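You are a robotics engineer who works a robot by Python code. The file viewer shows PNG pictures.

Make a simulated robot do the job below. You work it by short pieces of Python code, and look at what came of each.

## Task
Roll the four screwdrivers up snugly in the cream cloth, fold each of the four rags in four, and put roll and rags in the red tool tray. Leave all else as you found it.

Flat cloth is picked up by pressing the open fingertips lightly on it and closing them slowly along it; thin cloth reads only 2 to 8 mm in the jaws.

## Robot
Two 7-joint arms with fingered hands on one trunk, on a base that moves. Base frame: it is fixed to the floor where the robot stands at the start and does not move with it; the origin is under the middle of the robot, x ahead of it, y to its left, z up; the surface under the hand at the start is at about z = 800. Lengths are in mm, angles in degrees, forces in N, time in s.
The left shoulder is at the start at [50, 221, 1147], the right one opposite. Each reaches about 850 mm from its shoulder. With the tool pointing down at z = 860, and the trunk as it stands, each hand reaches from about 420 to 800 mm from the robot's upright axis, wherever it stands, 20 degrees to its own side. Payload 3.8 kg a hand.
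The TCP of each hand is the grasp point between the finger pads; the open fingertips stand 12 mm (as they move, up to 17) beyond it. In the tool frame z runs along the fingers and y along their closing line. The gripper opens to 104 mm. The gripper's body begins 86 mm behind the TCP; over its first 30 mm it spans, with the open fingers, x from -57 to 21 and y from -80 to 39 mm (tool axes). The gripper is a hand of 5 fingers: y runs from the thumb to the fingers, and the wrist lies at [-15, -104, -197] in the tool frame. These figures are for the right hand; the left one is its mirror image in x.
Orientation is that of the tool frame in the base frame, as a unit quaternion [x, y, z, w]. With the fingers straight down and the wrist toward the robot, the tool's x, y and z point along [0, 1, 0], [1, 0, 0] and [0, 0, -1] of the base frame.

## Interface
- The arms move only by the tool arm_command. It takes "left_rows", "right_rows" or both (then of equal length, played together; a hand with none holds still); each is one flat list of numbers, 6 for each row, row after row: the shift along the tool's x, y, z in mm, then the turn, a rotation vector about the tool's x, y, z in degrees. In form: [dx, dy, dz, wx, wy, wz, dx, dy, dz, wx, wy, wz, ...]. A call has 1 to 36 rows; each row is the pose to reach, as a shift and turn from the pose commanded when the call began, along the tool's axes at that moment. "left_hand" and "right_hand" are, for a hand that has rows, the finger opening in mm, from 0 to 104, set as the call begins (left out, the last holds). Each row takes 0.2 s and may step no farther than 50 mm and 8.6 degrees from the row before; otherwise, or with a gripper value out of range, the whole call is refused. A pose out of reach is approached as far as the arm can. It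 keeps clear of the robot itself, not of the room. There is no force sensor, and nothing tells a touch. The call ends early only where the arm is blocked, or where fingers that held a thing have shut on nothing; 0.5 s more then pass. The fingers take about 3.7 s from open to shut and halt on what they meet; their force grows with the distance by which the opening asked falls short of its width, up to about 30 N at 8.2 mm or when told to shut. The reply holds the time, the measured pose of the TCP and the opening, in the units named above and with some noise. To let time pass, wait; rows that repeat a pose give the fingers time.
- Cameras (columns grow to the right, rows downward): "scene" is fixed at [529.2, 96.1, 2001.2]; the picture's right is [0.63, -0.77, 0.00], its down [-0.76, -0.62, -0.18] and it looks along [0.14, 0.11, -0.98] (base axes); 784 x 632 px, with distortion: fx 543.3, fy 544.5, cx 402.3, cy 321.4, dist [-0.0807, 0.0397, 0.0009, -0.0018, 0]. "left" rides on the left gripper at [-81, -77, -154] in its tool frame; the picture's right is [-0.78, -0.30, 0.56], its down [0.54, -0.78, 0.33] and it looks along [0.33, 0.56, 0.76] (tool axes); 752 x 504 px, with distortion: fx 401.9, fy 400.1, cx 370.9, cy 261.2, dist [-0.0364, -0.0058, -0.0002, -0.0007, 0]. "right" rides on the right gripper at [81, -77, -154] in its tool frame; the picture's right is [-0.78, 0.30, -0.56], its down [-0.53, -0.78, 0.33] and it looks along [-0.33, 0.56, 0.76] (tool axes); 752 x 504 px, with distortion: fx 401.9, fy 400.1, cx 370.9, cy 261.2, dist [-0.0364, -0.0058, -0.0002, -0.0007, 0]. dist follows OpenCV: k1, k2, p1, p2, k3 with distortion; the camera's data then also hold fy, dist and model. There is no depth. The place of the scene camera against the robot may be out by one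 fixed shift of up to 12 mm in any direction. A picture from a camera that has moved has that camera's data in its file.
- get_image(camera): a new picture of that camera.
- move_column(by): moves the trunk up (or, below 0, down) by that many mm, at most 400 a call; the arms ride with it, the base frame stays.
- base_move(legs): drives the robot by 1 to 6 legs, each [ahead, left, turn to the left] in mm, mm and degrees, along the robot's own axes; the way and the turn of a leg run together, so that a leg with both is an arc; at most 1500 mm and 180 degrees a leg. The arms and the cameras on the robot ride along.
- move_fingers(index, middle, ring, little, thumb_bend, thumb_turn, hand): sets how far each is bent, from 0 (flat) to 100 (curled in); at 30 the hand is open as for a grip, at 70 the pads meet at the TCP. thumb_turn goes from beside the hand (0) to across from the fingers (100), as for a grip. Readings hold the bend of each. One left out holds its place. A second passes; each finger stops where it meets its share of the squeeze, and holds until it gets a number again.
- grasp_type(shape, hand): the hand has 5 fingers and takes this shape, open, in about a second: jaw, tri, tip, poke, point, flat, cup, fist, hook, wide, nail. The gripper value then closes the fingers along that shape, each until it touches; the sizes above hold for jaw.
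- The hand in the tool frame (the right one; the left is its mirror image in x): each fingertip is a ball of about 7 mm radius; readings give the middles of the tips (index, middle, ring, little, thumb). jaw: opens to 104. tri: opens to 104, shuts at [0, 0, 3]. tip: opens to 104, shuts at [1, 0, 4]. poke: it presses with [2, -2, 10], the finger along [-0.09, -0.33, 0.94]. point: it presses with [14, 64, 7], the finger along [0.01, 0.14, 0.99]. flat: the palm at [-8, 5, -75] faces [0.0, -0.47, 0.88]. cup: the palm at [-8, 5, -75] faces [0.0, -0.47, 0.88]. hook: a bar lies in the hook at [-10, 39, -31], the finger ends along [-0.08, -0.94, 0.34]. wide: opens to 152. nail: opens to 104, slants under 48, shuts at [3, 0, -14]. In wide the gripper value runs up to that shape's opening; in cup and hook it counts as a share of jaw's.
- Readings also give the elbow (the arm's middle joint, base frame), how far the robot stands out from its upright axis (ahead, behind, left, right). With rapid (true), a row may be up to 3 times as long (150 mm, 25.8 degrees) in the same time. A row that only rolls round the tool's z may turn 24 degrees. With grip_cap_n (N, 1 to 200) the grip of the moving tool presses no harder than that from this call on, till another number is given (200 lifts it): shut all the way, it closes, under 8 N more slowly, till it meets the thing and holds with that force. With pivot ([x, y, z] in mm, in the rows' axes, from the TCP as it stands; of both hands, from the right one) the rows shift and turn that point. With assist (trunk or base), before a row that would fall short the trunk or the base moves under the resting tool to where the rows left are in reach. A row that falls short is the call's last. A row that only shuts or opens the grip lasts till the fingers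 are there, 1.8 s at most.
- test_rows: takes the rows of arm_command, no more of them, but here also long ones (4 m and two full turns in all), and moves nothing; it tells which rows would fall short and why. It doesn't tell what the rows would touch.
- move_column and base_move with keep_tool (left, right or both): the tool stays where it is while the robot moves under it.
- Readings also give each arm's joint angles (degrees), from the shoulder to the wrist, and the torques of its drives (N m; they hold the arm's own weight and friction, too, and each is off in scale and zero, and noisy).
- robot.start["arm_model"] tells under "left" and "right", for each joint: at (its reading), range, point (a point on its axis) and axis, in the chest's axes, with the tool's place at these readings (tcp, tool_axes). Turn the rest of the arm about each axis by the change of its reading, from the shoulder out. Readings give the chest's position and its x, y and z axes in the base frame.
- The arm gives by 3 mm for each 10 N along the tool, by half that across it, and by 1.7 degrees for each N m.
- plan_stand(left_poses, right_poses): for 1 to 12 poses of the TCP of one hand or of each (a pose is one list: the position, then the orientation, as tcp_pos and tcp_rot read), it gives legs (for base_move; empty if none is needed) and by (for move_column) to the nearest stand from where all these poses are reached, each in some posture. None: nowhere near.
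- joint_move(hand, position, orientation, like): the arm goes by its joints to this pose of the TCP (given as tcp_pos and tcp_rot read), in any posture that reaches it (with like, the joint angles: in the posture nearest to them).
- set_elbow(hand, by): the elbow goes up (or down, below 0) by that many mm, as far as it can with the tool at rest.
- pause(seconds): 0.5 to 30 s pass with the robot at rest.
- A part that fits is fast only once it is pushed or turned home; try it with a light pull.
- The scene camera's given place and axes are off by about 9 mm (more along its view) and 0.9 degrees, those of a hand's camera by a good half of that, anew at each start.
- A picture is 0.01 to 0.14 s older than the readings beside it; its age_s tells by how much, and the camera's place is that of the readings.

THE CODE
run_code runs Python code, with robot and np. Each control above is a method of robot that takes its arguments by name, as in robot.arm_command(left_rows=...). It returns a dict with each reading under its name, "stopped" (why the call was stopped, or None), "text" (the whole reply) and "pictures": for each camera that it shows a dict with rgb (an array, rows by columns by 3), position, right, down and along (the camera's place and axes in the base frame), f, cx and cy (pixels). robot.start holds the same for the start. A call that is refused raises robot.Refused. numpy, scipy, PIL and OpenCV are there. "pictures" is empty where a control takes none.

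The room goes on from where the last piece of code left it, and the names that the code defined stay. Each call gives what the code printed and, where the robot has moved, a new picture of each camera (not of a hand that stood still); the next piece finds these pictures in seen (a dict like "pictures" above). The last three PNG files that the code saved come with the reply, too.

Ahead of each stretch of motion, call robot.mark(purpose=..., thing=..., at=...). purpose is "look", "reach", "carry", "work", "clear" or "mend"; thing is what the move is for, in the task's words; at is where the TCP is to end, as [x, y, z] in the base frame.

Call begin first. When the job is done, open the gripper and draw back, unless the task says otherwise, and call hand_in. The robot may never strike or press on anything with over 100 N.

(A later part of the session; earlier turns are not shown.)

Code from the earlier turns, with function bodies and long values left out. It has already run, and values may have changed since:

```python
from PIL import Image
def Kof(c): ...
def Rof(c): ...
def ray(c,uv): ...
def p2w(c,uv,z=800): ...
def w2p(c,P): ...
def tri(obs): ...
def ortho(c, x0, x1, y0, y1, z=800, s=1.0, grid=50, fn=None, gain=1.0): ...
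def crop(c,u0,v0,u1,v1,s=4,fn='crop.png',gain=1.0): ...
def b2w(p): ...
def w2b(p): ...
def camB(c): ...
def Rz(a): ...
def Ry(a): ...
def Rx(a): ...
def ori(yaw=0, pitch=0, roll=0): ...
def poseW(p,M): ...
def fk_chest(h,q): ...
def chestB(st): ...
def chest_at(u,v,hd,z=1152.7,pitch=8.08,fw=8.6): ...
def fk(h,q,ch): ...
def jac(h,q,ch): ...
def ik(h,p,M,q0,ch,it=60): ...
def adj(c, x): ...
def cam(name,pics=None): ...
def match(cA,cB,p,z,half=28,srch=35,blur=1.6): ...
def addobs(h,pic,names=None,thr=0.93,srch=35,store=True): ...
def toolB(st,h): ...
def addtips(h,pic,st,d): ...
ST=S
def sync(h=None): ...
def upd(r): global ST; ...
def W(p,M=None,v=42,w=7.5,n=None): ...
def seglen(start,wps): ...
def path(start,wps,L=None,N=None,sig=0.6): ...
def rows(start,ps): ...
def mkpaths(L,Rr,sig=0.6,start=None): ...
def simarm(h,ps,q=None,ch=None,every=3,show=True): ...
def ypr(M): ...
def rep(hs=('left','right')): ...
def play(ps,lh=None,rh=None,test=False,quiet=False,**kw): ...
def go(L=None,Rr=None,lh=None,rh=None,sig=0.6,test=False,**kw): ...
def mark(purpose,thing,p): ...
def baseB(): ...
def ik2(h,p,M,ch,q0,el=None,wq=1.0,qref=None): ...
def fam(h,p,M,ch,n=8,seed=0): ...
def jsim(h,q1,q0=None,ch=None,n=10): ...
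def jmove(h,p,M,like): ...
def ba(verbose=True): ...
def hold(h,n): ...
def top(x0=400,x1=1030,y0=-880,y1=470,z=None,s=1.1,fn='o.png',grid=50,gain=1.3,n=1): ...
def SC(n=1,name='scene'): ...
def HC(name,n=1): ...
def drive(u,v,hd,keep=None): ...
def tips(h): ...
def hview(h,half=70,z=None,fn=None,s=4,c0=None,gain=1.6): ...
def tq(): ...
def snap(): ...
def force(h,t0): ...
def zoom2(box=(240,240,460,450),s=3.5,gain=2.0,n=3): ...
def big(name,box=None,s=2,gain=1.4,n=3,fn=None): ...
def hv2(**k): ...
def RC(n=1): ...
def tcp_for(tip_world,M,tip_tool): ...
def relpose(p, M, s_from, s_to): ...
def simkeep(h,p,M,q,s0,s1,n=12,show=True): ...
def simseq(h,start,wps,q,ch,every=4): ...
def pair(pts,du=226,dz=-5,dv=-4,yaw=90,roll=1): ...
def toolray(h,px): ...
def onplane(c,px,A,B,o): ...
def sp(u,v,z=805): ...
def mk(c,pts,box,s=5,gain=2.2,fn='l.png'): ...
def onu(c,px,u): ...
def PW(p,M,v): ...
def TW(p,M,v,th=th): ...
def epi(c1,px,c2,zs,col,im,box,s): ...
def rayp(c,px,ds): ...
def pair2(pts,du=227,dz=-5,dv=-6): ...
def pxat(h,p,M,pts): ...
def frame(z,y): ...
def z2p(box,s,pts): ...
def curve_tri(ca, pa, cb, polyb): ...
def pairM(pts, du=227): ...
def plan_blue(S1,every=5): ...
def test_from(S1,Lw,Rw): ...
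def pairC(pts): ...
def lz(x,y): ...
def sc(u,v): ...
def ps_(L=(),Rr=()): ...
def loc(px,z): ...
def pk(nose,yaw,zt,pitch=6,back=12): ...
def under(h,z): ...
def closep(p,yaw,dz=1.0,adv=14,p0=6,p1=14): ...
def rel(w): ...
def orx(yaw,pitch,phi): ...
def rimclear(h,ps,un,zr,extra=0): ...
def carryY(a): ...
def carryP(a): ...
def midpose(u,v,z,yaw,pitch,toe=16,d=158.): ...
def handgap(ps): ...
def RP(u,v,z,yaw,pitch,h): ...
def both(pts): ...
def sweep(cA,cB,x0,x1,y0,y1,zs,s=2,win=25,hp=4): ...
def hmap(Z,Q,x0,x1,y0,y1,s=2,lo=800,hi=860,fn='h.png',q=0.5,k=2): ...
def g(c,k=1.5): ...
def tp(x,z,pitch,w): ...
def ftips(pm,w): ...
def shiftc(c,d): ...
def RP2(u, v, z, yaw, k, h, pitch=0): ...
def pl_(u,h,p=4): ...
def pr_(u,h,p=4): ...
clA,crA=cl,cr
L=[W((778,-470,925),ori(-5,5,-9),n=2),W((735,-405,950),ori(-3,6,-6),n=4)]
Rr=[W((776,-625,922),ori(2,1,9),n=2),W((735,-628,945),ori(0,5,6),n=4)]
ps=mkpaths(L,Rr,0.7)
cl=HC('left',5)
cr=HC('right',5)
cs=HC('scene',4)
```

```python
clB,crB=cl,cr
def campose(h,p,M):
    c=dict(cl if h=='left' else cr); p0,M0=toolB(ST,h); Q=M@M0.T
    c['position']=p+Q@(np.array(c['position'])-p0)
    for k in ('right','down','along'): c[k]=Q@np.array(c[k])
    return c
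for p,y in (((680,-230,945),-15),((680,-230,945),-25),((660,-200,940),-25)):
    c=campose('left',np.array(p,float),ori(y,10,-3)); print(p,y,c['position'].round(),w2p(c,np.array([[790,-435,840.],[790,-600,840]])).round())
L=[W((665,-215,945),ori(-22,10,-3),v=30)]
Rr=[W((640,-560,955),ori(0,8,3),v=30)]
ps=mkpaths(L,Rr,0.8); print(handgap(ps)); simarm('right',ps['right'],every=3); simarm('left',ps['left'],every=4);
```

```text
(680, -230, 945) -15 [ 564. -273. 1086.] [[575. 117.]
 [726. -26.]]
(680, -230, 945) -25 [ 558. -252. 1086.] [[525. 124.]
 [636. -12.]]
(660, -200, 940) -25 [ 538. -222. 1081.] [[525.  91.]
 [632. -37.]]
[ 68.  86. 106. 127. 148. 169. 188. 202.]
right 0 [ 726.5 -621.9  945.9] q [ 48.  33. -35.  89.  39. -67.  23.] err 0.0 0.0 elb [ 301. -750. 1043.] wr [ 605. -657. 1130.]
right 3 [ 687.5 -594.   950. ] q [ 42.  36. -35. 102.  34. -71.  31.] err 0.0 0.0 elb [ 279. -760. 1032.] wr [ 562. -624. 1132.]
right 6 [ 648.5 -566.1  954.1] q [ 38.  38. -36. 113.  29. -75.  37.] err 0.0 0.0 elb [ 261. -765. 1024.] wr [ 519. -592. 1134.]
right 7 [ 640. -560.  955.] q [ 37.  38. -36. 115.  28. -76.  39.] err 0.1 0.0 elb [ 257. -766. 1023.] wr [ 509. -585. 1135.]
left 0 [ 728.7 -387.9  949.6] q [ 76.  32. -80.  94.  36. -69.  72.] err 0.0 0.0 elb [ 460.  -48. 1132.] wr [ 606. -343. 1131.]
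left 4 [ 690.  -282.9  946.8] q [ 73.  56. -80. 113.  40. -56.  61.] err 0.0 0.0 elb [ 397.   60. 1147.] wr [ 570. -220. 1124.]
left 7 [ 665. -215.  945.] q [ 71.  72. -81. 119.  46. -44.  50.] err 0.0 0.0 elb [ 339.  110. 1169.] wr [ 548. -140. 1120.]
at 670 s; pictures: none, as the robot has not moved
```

```python
L=[W((680,-225,945),ori(-22,10,-3),v=30)]
Rr=[W((640,-490,945),ori(3,8,3),v=30)]
ps=mkpaths(L,Rr,0.8); print(handgap(ps)); simarm('right',ps['right'],every=2)
mark('clear','red tool tray',Rr[-1]['p'])
play(ps)
cl=HC('left',6); cr=HC('right',5); cs=HC('scene',12)
ortho(cs,690,1020,-800,-370,z=830,s=2.6,grid=20,gain=1.3,fn='o.png')
mk(cl,[],(430,0,700,200),s=4,gain=2.0,fn='l.png');
```

```text
[ 61.  69.  79.  90. 100. 111. 121. 128.]
right 0 [ 726.5 -615.6  945. ] q [ 48.  33. -35.  89.  38. -67.  24.] err 0.0 0.0 elb [ 302. -748. 1042.] wr [ 605. -651. 1129.]
right 2 [ 701.1 -578.7  945. ] q [ 44.  33. -37.  98.  34. -70.  30.] err 0.0 0.0 elb [ 292. -747. 1032.] wr [ 577. -613. 1128.]
right 4 [ 673.9 -539.3  945. ] q [ 42.  32. -39. 105.  29. -73.  35.] err 0.0 0.0 elb [ 285. -742. 1021.] wr [ 548. -573. 1127.]
right 6 [ 648.5 -502.4  945. ] q [ 40.  31. -42. 111.  23. -77.  40.] err 0.0 0.0 elb [ 283. -733. 1012.] wr [ 520. -535. 1125.]
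right 7 [ 640. -490.  945.] q [ 40.  30. -43. 113.  22. -78.  41.] err 0.0 0.0 elb [ 282. -729. 1009.] wr [ 511. -522. 1125.]
left p [ 680.7 -224.5  945.5] dev [0.7 0.5 0.5] ypr [-22.    9.8  -2.7] w 51.0 elb [ 353.  100. 1163.] q [ 71.  68. -79. 116.  46. -46.  48.]
right p [ 639.7 -489.8  944.3] dev [-0.3  0.2 -0.7] ypr [3.  8.  2.8] w 64.0 elb [ 282. -730. 1010.] q [ 40.  30. -44. 113.  22. -78.  41.]
t 673.0 base [ 130.6 -356.9] -7.9 chest [ 123.4 -354.3 1214.2] stopped None
at 673 s; pictures: scene, right, left, o.png, l.png
```

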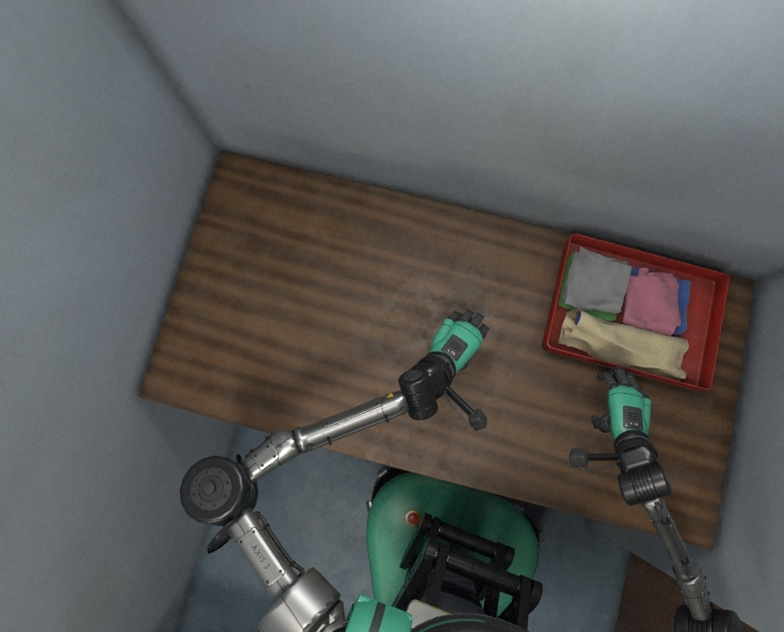

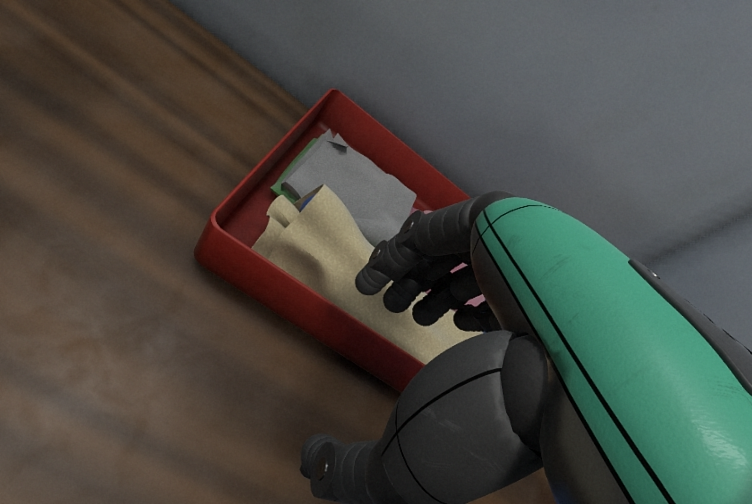

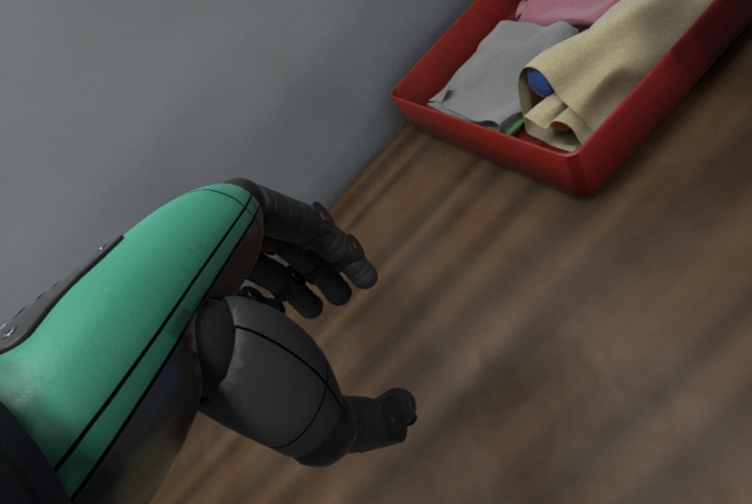

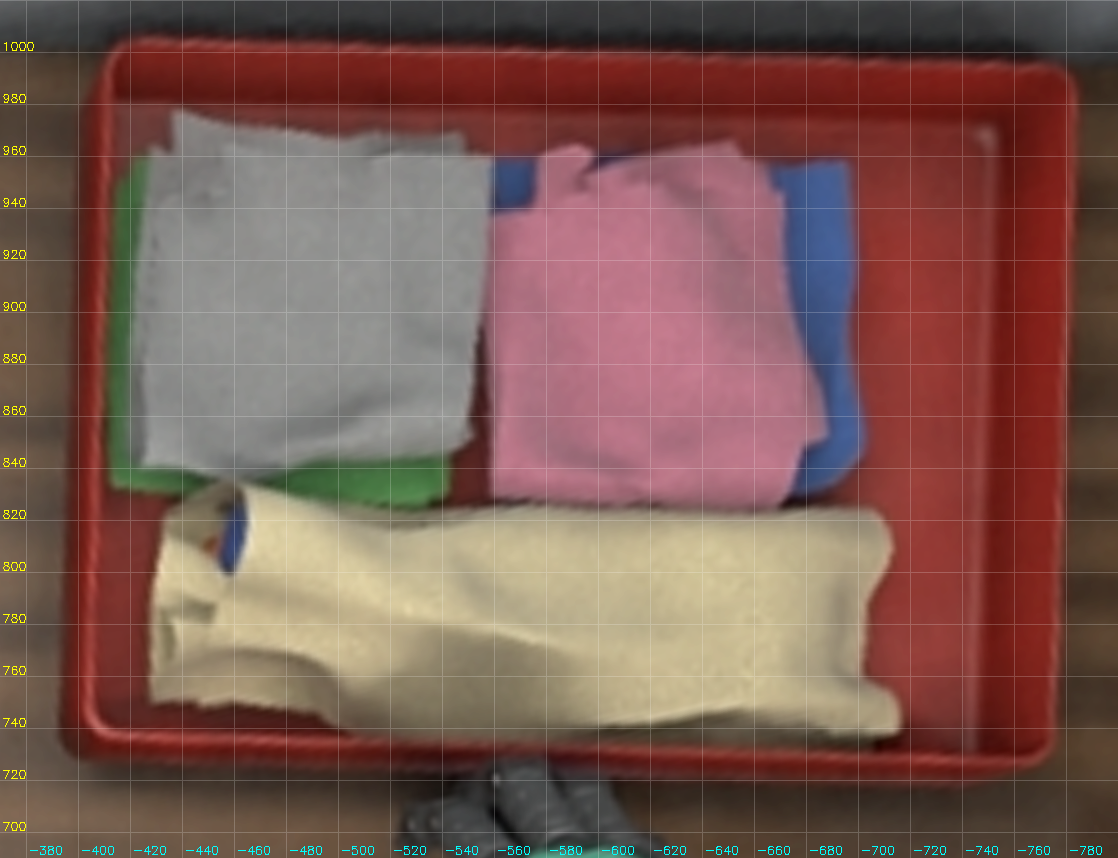

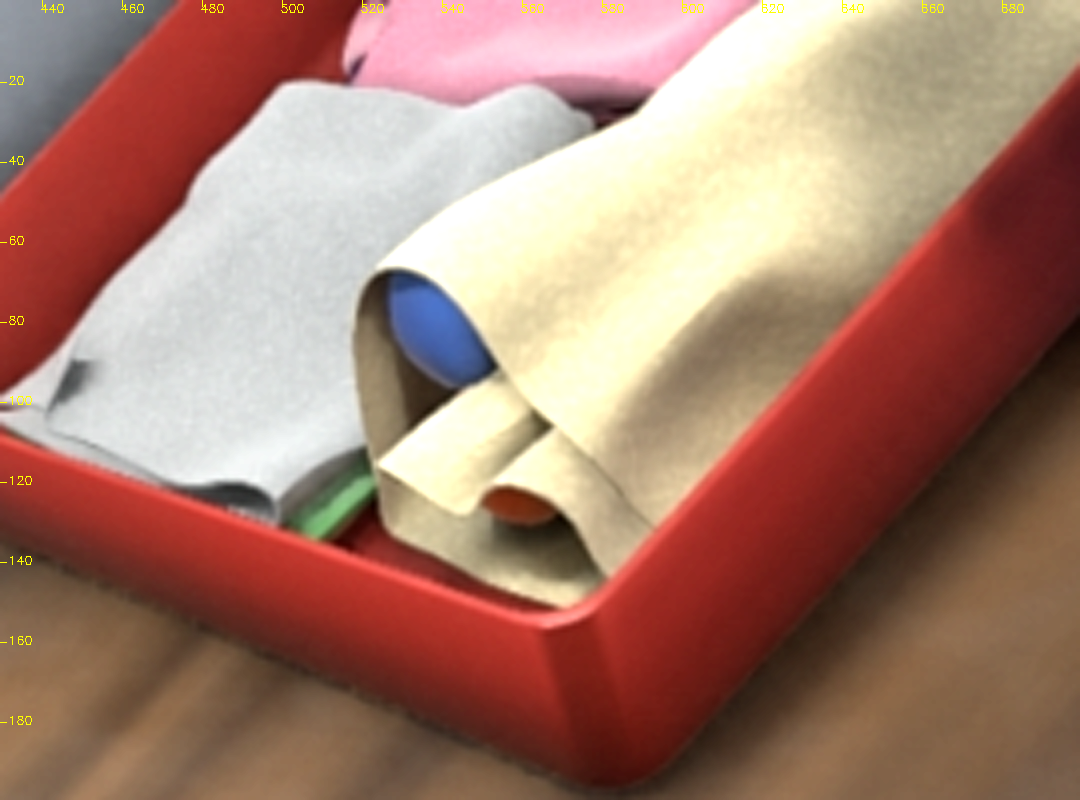

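```python
zs3=np.arange(800,890,1.0)
Z1,Q1=sweep(crA,crB,715,850,-730,-400,zs3,s=2,win=21,hp=3)
hmap(Z1,Q1,715,850,-730,-400,lo=805,hi=880,q=0.4,fn='h.png',k=2)
for v in range(-440,-700,-20):
    out=[]
    for u in range(725,835,5):
        i,j=int((850-u)*2),int((-400-v)*2); out.append('%2d'%(Z1[i,j]-805) if Q1[i,j]>0.4 else ' .')
    print(v,' '.join(out))
Z2,Q2=sweep(clA,clB,715,850,-730,-400,zs3,s=2,win=21,hp=3)
hmap(Z2,Q2,715,850,-730,-400,lo=808,hi=883,q=0.4,fn='t.png',k=2)
print(tri([(cl,(541,83)),(shiftc(cs,(0,8,0)),tuple(w2p(cs,np.array([812,-459,830.]))))]))
```

```text
-440  .  .  .  .  .  .  .  .  .  .  .  . 70 70 70 70  .  .  .  . 33 29
-460  .  .  .  .  .  . -5  .  .  .  .  .  .  .  .  .  .  .  .  .  .  .
-480 -5  .  . -5 -5 34 35  .  .  .  .  .  .  .  . 60  .  .  .  .  .  .
-500 44 55  .  .  .  . 40 41  . 57 58 58  .  .  .  .  .  . 20 20 17  .
-520 44 42 23 23 27 32 37  . 56 56 56 54 51 78 75 41 33 34 35 26  .  .
-540 43 51 24 26 28 32 35 50 51 50 48 45 41 39 38 37 34 26 25 24 78 73
-560 44 24 24 27 30 32 36 44 45 43 40 38 36 34 33 33 31 26 18 19 20 44
-580 45 27 27 30 31 33 37 39 39 37 35 33 31 30 29 28 26 23 14 13 13 14
-600 -1 14 30 30 30 31 33 34 33 32 30 28 26 26 26 25 23 21 12 11 11 13
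-620 46  5 31 31 31 32 33 32 32 31 29 28 27 27 26 27 27 23 14 14 16 17
-640  .  .  .  .  .  .  .  .  .  .  .  . 29  . 55  .  . 23 17 17 16  8
-660 19 19  .  .  .  .  .  .  .  .  .  .  .  .  .  .  .  . 16 39 35 35
-680 27  .  . 13  .  .  .  .  .  .  .  .  .  .  .  .  .  .  .  8  8  7
(array([ 802.5, -446.7,  858.1]), [array([-5. ,  2.9]), array([1.4, 1.5])])
at 673 s; pictures: h.png, t.png
```

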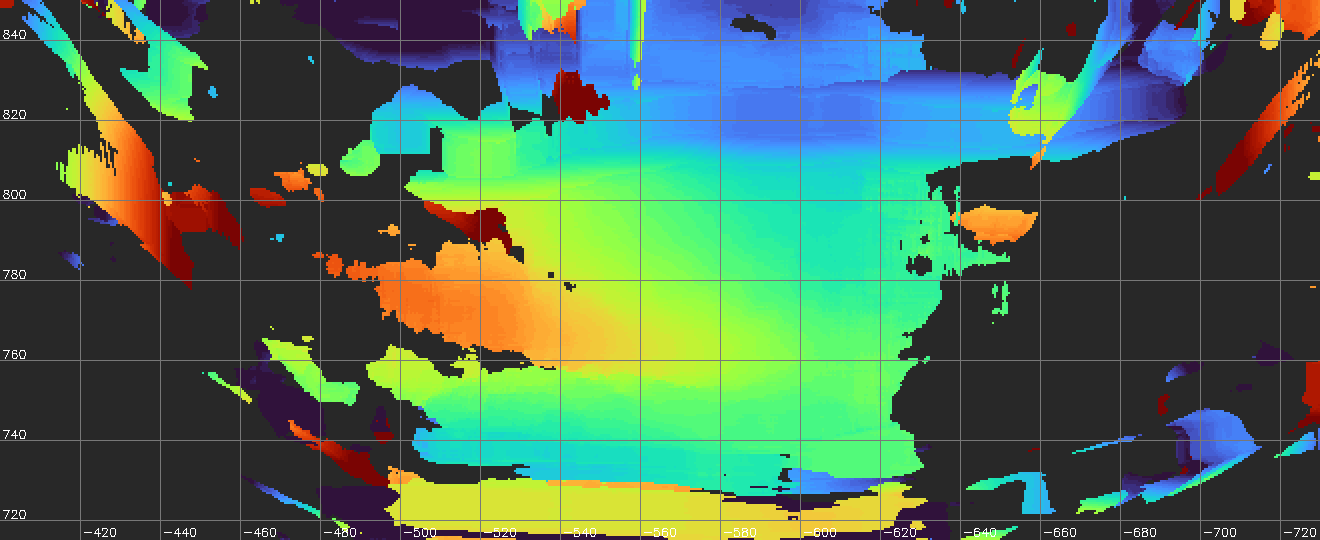

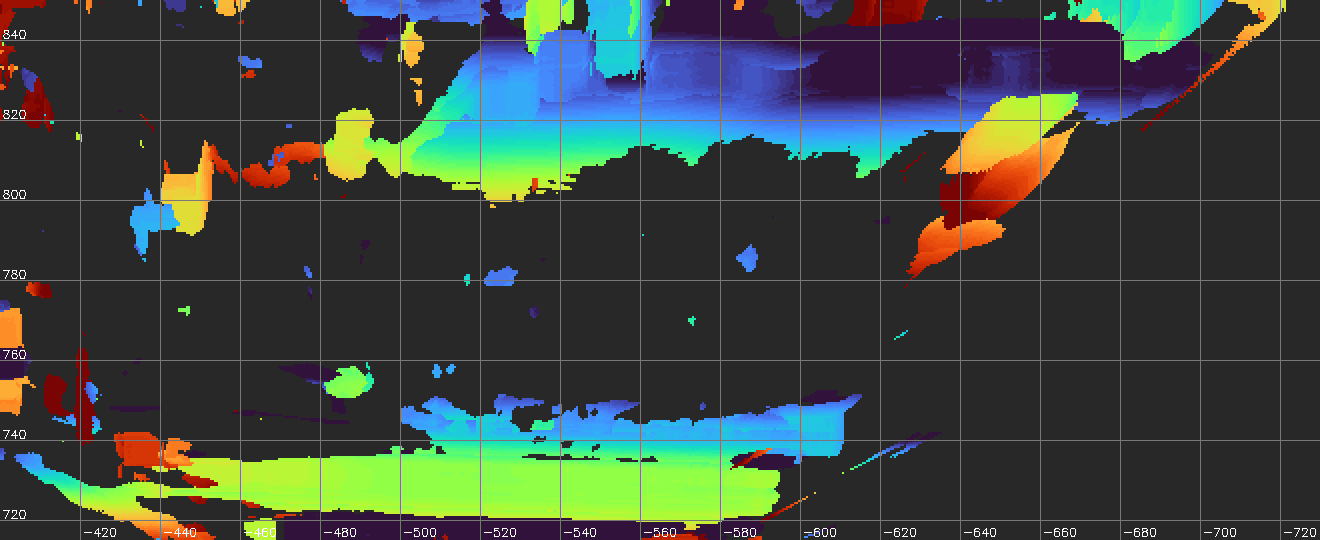

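```python
import linecache
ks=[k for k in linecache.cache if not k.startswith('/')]
print(len(ks),ks[:3],ks[-3:])
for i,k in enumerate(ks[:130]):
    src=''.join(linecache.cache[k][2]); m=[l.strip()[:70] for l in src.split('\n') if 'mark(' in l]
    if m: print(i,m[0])
```

```text
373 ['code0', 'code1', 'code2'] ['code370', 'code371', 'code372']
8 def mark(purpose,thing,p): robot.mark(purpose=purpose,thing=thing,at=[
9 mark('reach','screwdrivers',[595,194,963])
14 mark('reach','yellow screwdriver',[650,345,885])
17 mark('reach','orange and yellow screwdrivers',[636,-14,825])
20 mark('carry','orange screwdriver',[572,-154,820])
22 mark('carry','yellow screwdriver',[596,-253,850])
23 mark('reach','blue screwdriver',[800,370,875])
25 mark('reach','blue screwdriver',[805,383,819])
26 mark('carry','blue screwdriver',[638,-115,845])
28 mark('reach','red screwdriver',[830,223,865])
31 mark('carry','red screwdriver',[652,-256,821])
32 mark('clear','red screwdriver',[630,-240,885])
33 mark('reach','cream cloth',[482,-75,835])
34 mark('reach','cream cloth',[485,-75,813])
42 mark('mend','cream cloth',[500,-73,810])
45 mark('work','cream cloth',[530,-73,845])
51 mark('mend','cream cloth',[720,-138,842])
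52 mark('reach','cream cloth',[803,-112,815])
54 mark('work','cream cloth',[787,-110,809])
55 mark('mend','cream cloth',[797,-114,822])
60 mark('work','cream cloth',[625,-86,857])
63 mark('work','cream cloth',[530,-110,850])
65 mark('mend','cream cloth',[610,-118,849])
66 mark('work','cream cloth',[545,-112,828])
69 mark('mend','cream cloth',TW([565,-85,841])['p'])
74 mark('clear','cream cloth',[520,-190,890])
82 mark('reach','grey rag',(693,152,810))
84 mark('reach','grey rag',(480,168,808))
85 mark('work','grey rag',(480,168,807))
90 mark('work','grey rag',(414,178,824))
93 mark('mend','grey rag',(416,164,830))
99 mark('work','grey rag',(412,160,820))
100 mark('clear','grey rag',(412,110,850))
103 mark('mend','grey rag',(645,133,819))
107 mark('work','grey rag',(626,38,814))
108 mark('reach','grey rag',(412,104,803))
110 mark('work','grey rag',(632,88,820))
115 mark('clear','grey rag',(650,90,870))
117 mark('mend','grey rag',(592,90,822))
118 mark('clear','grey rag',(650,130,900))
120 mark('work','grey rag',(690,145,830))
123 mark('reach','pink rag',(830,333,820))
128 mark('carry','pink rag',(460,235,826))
at 673 s; pictures: none, as the robot has not moved
```

```python
css=shiftc(cs,(0,8,0))
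for z in (818,824,830): print('orange butt L',p2w(cl,np.array([560,125.]),z).round(1),' scene bit',p2w(css,w2p(cs,np.array([811,-451,830.])),z).round(1))
a=ortho(clB,700,860,-730,-380,z=855,s=3,grid=10,gain=2.0); b=ortho(crB,700,860,-730,-380,z=852,s=3,grid=10,gain=1.7)
Image.fromarray(np.vstack([a,b])).save('o.png')
a=ortho(clB,720,880,-730,-380,z=822,s=3,grid=10,gain=2.0); b=ortho(crB,720,880,-730,-380,z=819,s=3,grid=10,gain=1.7)
Image.fromarray(np.vstack([a,b])).save('t.png')
print(clB['position'],crB['position'],clA['position'],crA['position'])
```

```text
orange butt L [ 789.1 -445.   818. ]  scene bit [ 814.  -446.2  818. ]
orange butt L [ 784.  -440.7  824. ]  scene bit [ 812.5 -444.6  824. ]
orange butt L [ 778.9 -436.4  830. ]  scene bit [ 811. -443.  830.]
[ 641.1 -463.  1100.9] [ 654.9 -565.9 1097.2] [ 691.4 -524.4 1051.8] [ 714.8 -578.  1054.2]
at 673 s; pictures: o.png, t.png
```

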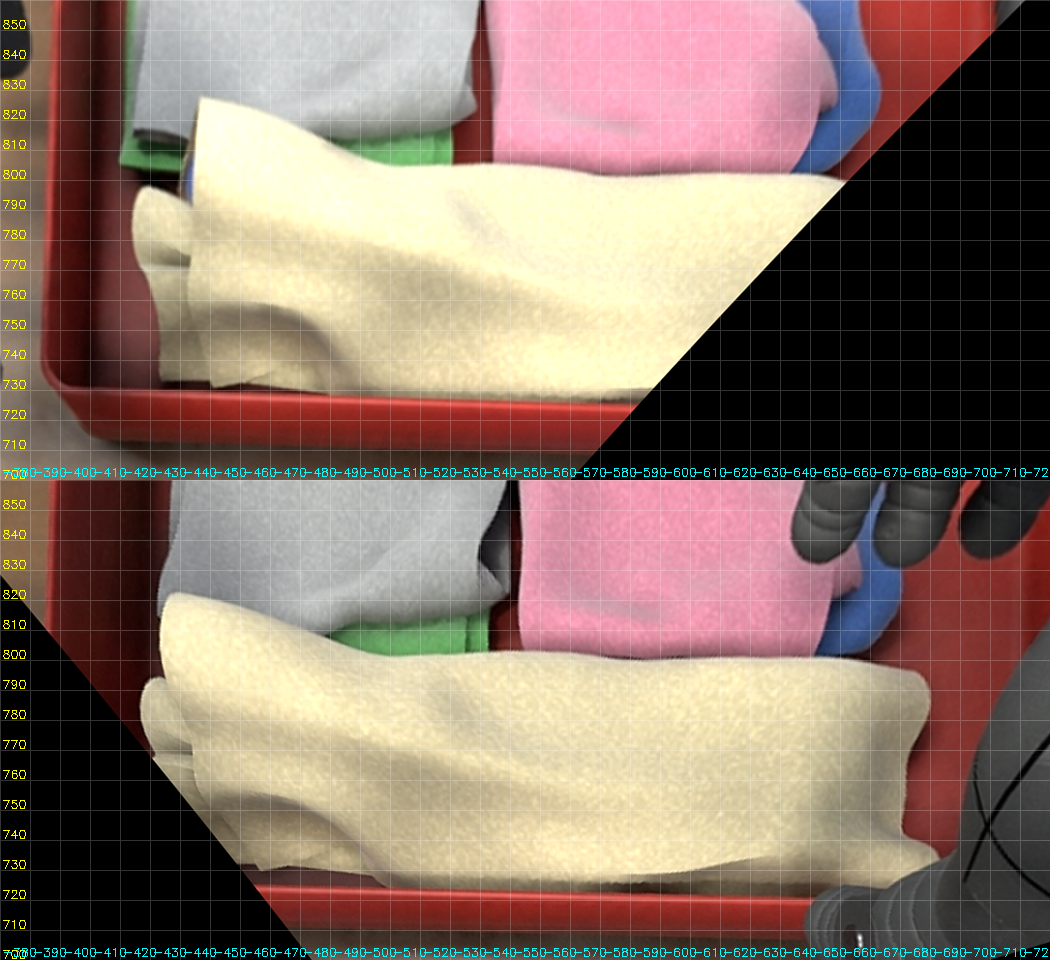

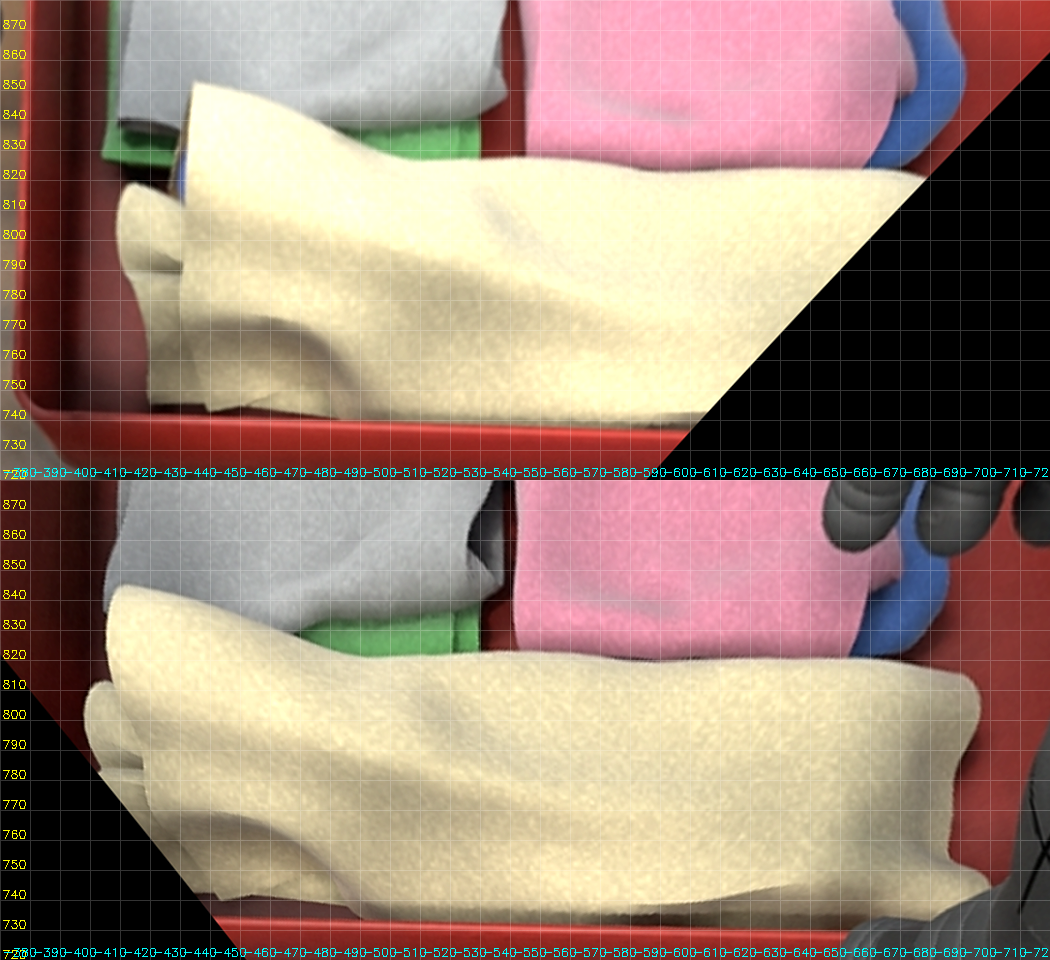

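```python
def LP(u,h,p,v=-487): return (np.array([u,v,808.+h]),ori(-6,p,-11))
def RT(ut,ht,p,w,v=-626,yaw=1):   # right hand by thumb tip
    M=ori(yaw,p,11); return tcp_for((ut,v,805.+ht),M,(0,-(w/2+7),2.2)),M
def rtips(pm,w):
    p,M=pm; return np.array([(p+M@np.array(t)) for t in ((6,w/2+6.5,2.2),(-11,w/2+7,3.7),(-28,w/2+8,1),(0,-w/2-7,2.2))]).round(1)
L=[W((770,-420,945),ori(-10,5,-9),n=6),W(*LP(796,105,2),n=3),W(*LP(796,80,2),n=2)]
Rr=[W((745,-605,935),ori(1,-5,9),n=6),W(*RT(731,100,-12,72),n=3),W(*RT(731,72,-14,72),n=2)]
ps=mkpaths(L,Rr,0.8); print(handgap(ps)); simarm('right',ps['right'],every=4); simarm('left',ps['left'],every=6); play(ps,test=True)
for a in ((731,36,-14,72),(737,21,-7,68),(746,13,-2,60)):
    pm=RT(*a); print(pm[0].round(1),rtips(pm,a[3]).tolist(),rimclear('right',[pm],722,852,a[3]/2),handgap({'left':[LP(792,20,2)],'right':[pm]}))
```

```text
[119. 107.  94.  81.  68.  56.  43.  31.  20.  15.  15.  16.]
right 0 [ 651.  -502.1  944. ] q [ 41.  30. -42. 110.  25. -77.  39.] err 0.0 0.0 elb [ 287. -732. 1014.] wr [ 526. -536. 1126.]
right 4 [ 718.7 -576.1  937.4] q [ 51.  28. -37.  85.  40. -74.  25.] err 0.0 0.0 elb [ 323. -727. 1045.] wr [ 621. -619. 1134.]
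right 8 [ 767.5 -621.3  904. ] q [ 63.  19. -37.  51.  47. -71.   9.] err 0.0 0.0 elb [ 373. -690. 1086.] wr [ 701. -673. 1111.]
right 11 [ 773.2 -625.7  868.7] q [ 68.  13. -38.  35.  48. -67.   3.] err 0.0 0.0 elb [ 391. -664. 1102.] wr [ 719. -679. 1079.]
left 0 [ 689.4 -245.4  945. ] q [ 72.  64. -79. 113.  45. -48.  51.] err 0.0 0.0 elb [ 371.   86. 1156.] wr [ 573. -172. 1121.]
left 6 [ 773.5 -429.9  938.3] q [ 77.  22. -79.  75.  43. -58.  61.] err 0.0 0.0 elb [ 472.  -97. 1131.] wr [ 664. -364. 1122.]
left 11 [ 796. -487.  888.] q [ 75.   5. -79.  49.  43. -51.  60.] err 0.1 0.0 elb [ 468. -185. 1119.] wr [ 691. -423. 1075.]
12 rows: every row is in reach
left fingertips at the last pose, as now bent (base frame): [[960.0, -97.0, 886.0], [955.0, -81.0, 883.0], [950.0, -65.0, 883.0], [946.0, -48.0, 892.0], [896.0, -113.0, 883.0]]
right fingertips at the last pose, as now bent (base frame): [[996.0, -215.0, 857.0], [1003.0, -230.0, 854.0], [1010.0, -245.0, 854.0], [1022.0, -259.0, 862.0], [930.0, -254.0, 876.0]]
[ 773.2 -625.7  832.7] [[814.1, -618.7, 821.4], [813.8, -635.1, 816.7], [814.9, -652.3, 815.9], [731.0, -626.0, 841.0]] [16.] [22.]
[ 778.  -625.7  823.1] [[817.9, -618.7, 817.2], [818.1, -635.1, 812.5], [819.3, -652.3, 811.8], [737.0, -626.0, 826.0]] [2.] [10.]
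[ 783.1 -625.8  818.9] [[819.4, -618.8, 816.6], [820.0, -635.2, 811.8], [821.3, -652.4, 811.2], [746.0, -626.0, 818.0]] [1.] [8.]
at 673 s; pictures: scene
```

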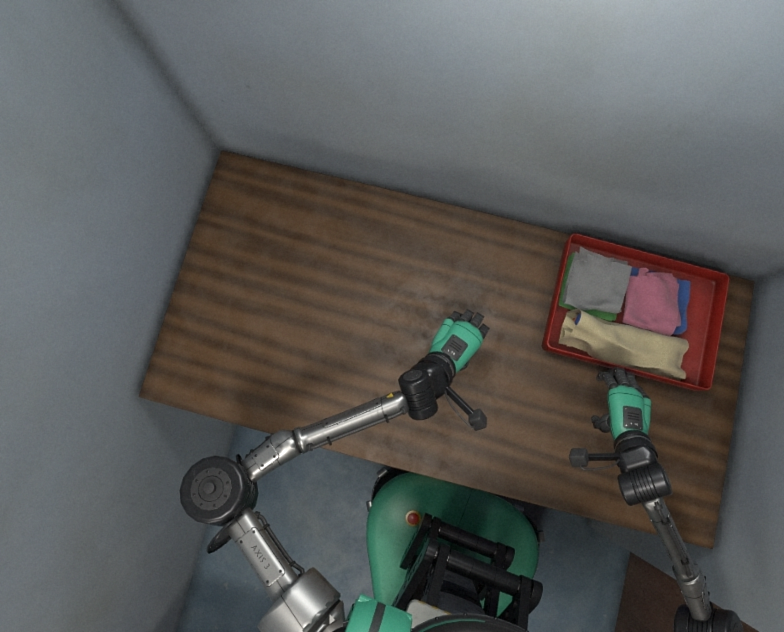

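```python
mark('mend','cream cloth roll',Rr[-1]['p'])
play(ps,lh=60,rh=72)
t9=snap()
print(tips('left').round(1)); print(tips('right').round(1))
cl=HC('left',3); cr=HC('right',3)
def under2(h,z):
    t=tips(h).copy(); t[:,2]=z; return t[[0,1,2,4]]
mk(cl,under2('left',835),(200,150,600,504),s=2.6,gain=2.2,fn='l.png'); mk(cr,under2('right',830),(160,150,560,504),s=2.6,gain=1.8,fn='r.png');
```

```text
left p [ 795.6 -486.7  887.2] dev [-0.4  0.3 -0.8] ypr [ -6.1   1.8 -10.7] w 58.2 elb [ 468. -186. 1119.] q [ 75.   4. -79.  49.  43. -52.  60.]
right p [ 772.7 -625.4  867.9] dev [-0.5  0.2 -0.8] ypr [  1.  -14.   10.9] w 72.0 elb [ 389. -664. 1100.] q [ 67.  13. -37.  35.  47. -67.   3.]
t 676.1 base [ 130.6 -356.9] -7.9 chest [ 123.4 -354.3 1214.4] stopped None
[[ 832.3 -497.6  885.6]
 [ 833.7 -480.5  881.9]
 [ 834.8 -463.8  883.1]
 [ 840.6 -447.   892.5]
 [ 757.9 -483.3  883.3]]
[[ 812.9 -618.2  855.4]
 [ 813.  -634.9  851.6]
 [ 815.2 -651.1  852.2]
 [ 818.5 -669.5  861.1]
 [ 729.6 -625.8  875.7]]
at 676 s; pictures: scene, right, left, l.png, r.png
```

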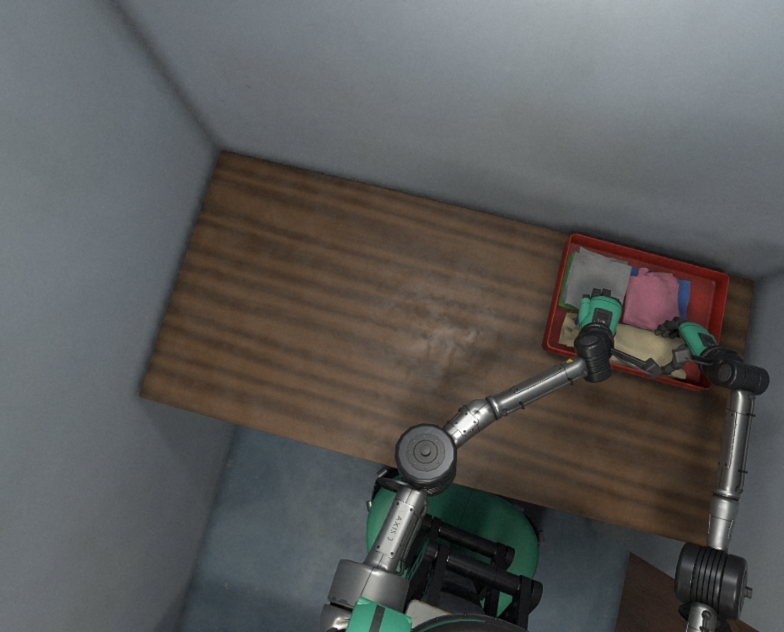

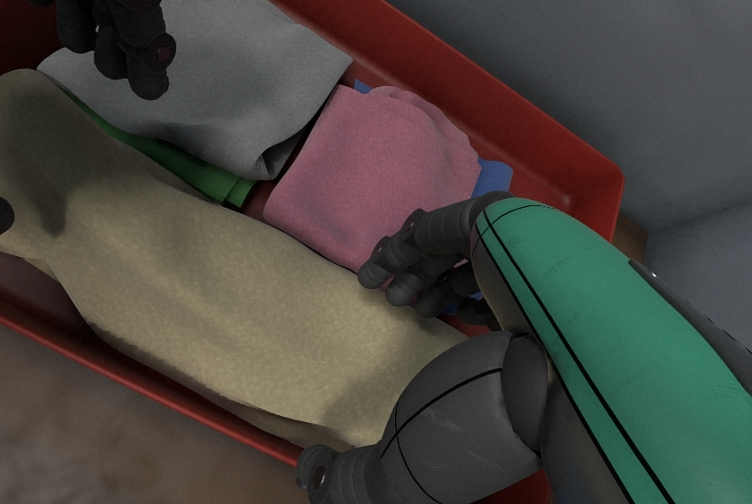

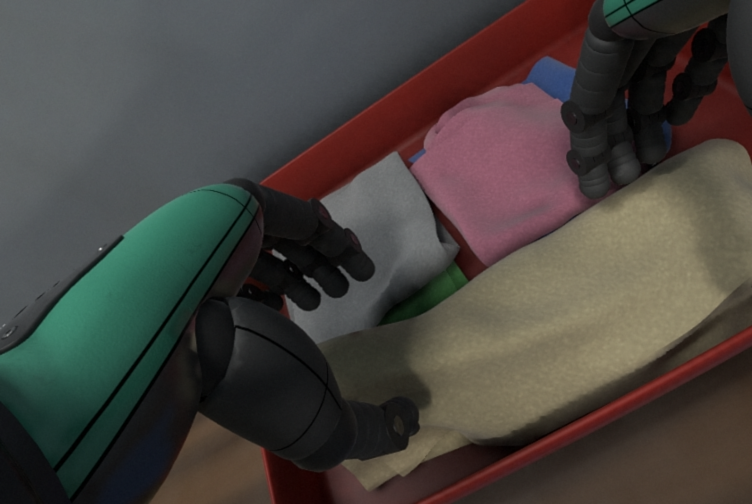

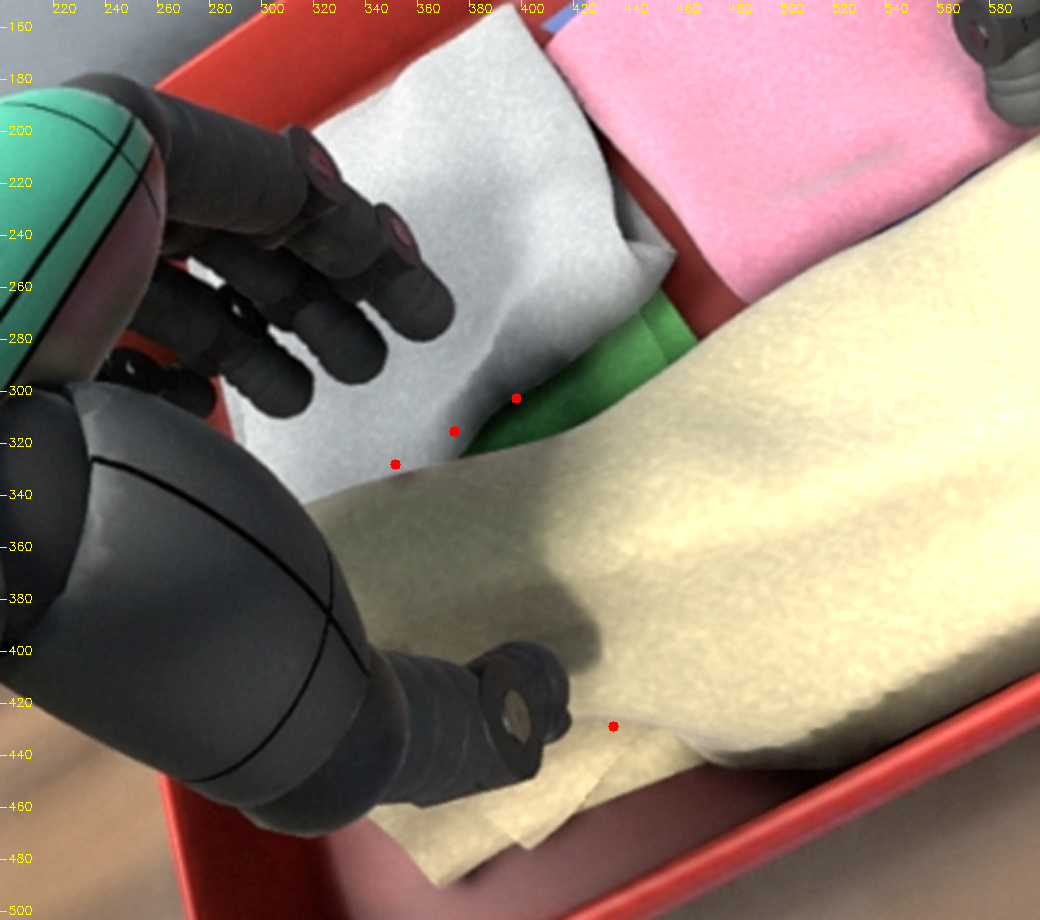

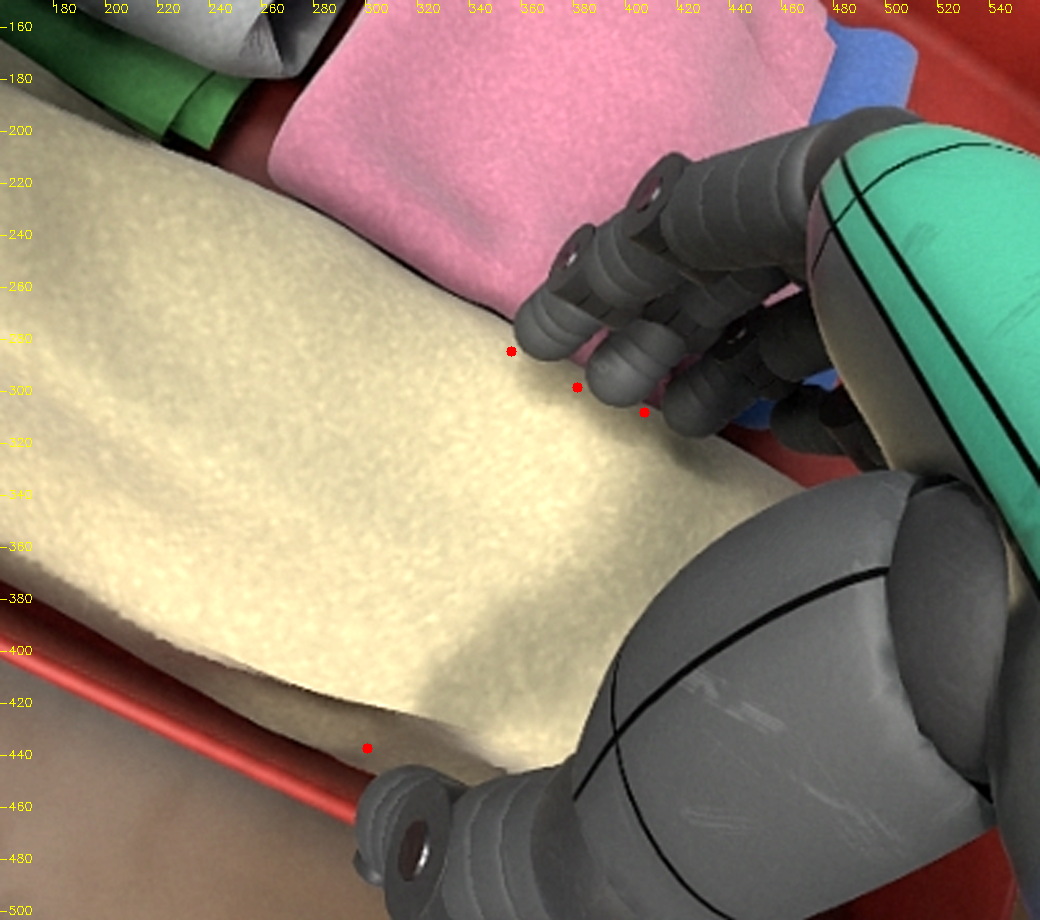

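```python
L=[W(*LP(795,44,2),n=4)]; Rr=[W(*RT(734,42,-14,72),n=4)]
mark('reach','cream cloth roll',RT(746,15.5,-2,60)[0])
go(L,Rr,sig=0.5,quiet=True)
print(force('left',t9),force('right',t9))
L=[W(*LP(789,36,2),n=2),W(*LP(787,20,1),n=3)]; Rr=[W(*RT(734,35,-12,70),n=2),W(*RT(738,24,-7,68),n=3)]
go(L,Rr,sig=0.5,lh=46,rh=68)
print(force('left',t9),force('right',t9)); print(tips('left').round(1)); print(tips('right').round(1))
```

```text
[-0.3  0.7  1.6] [ 2.3 -0.4  1.2]
left p [ 787.5 -486.7  830.7] dev [0.5 0.3 2.7] ypr [ -6.4   1.1 -11. ] w 34.0 elb [ 458. -200. 1099.] q [ 71.   1. -82.  42.  43. -45.  59.]
right p [ 778.7 -625.7  826.7] dev [-0.3  0.   0.6] ypr [ 1.  -7.1 10.8] w 70.0 elb [ 373. -668. 1071.] q [ 60.  14. -36.  38.  47. -57.   1.]
t 679.2 base [ 130.6 -356.9] -7.9 chest [ 122.6 -354.  1214.8] stopped None
[-0.4  2.   8.7] [0.8 0.1 1. ]
[[ 809.5 -495.8  829.2]
 [ 813.1 -479.   826.4]
 [ 815.6 -464.2  826.3]
 [ 813.9 -446.   835. ]
 [ 764.6 -484.5  827.3]]
[[ 818.6 -617.9  818.9]
 [ 819.7 -634.1  814.4]
 [ 819.2 -651.   816.4]
 [ 819.6 -668.2  826.1]
 [ 737.1 -625.7  829. ]]
at 679 s; pictures: scene, right, left
```

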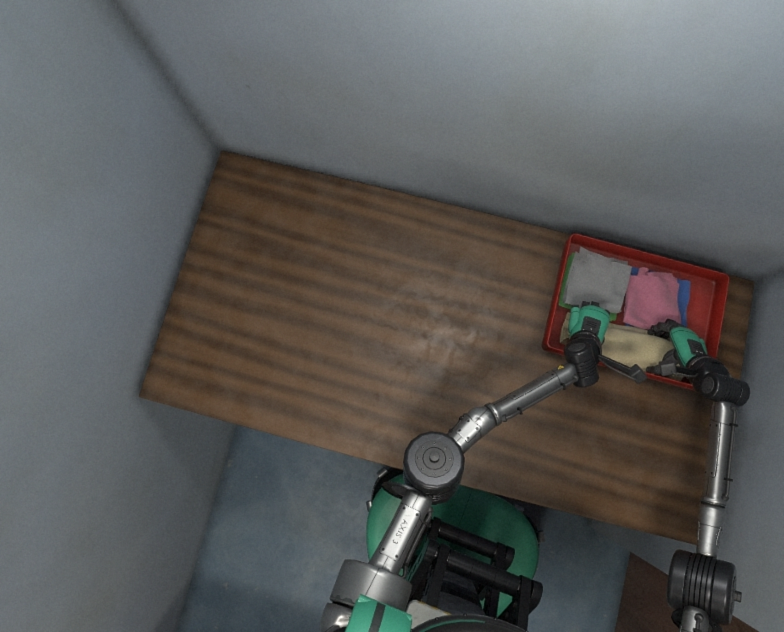

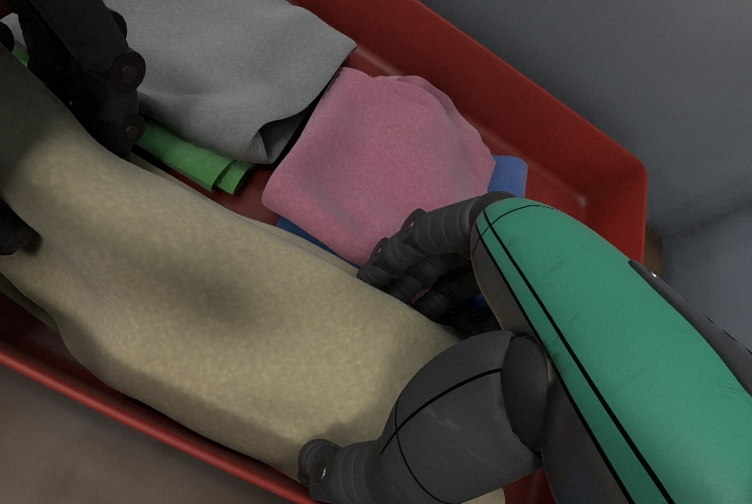

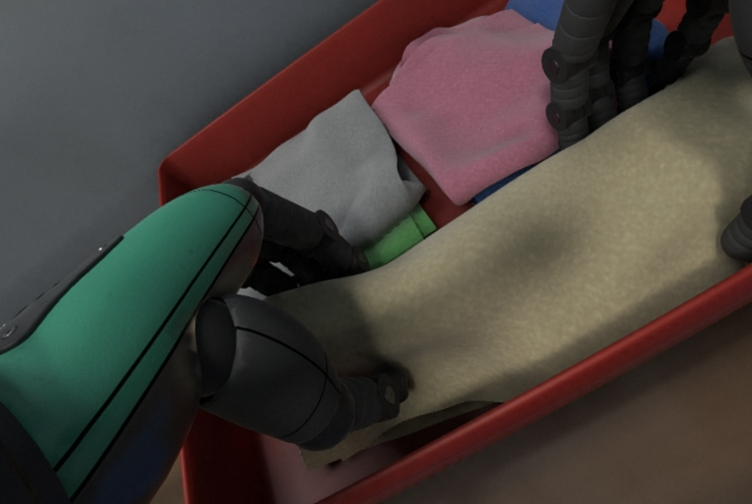

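```python
pr,Mr=RT(746,15.5,-2,60)
L=[W(*LP(787,22.5,1),n=2),W(*LP(787,22.5,1),n=7)]; Rr=[W(pr,Mr,n=3),W(pr,Mr,n=6)]
go(L,Rr,sig=0.3,lh=0,rh=0,grip_cap_n=20)
print(force('left',t9),force('right',t9)); print(tips('left').round(1)); print(tips('right').round(1))
```

```text
left p [ 786.3 -486.   832.3] dev [-0.7  1.   1.8] ypr [ -6.3   0.9 -11.3] w 28.8 elb [ 457. -198. 1099.] q [ 71.   2. -81.  42.  43. -45.  59.]
right p [ 782.6 -625.   827.9] dev [-0.5  0.8  6.5] ypr [ 1.2 -2.2 11.1] w 57.0 elb [ 361. -677. 1056.] q [ 57.  16. -35.  44.  46. -53.   2.]
t 683.8 base [ 130.6 -356.9] -7.9 chest [ 121.3 -353.5 1214.8] stopped None
[-0.9  1.2  5.5] [-2.  -0.4  9.3]
[[ 806.  -494.5  829.5]
 [ 811.2 -478.4  826.9]
 [ 814.5 -461.2  827.5]
 [ 809.4 -444.1  836.3]
 [ 764.5 -486.3  829.2]]
[[ 817.1 -617.3  824.5]
 [ 817.  -634.8  820.4]
 [ 815.6 -651.1  819.8]
 [ 815.9 -668.4  829.4]
 [ 743.  -625.5  826.6]]
at 684 s; pictures: scene, right, left
```

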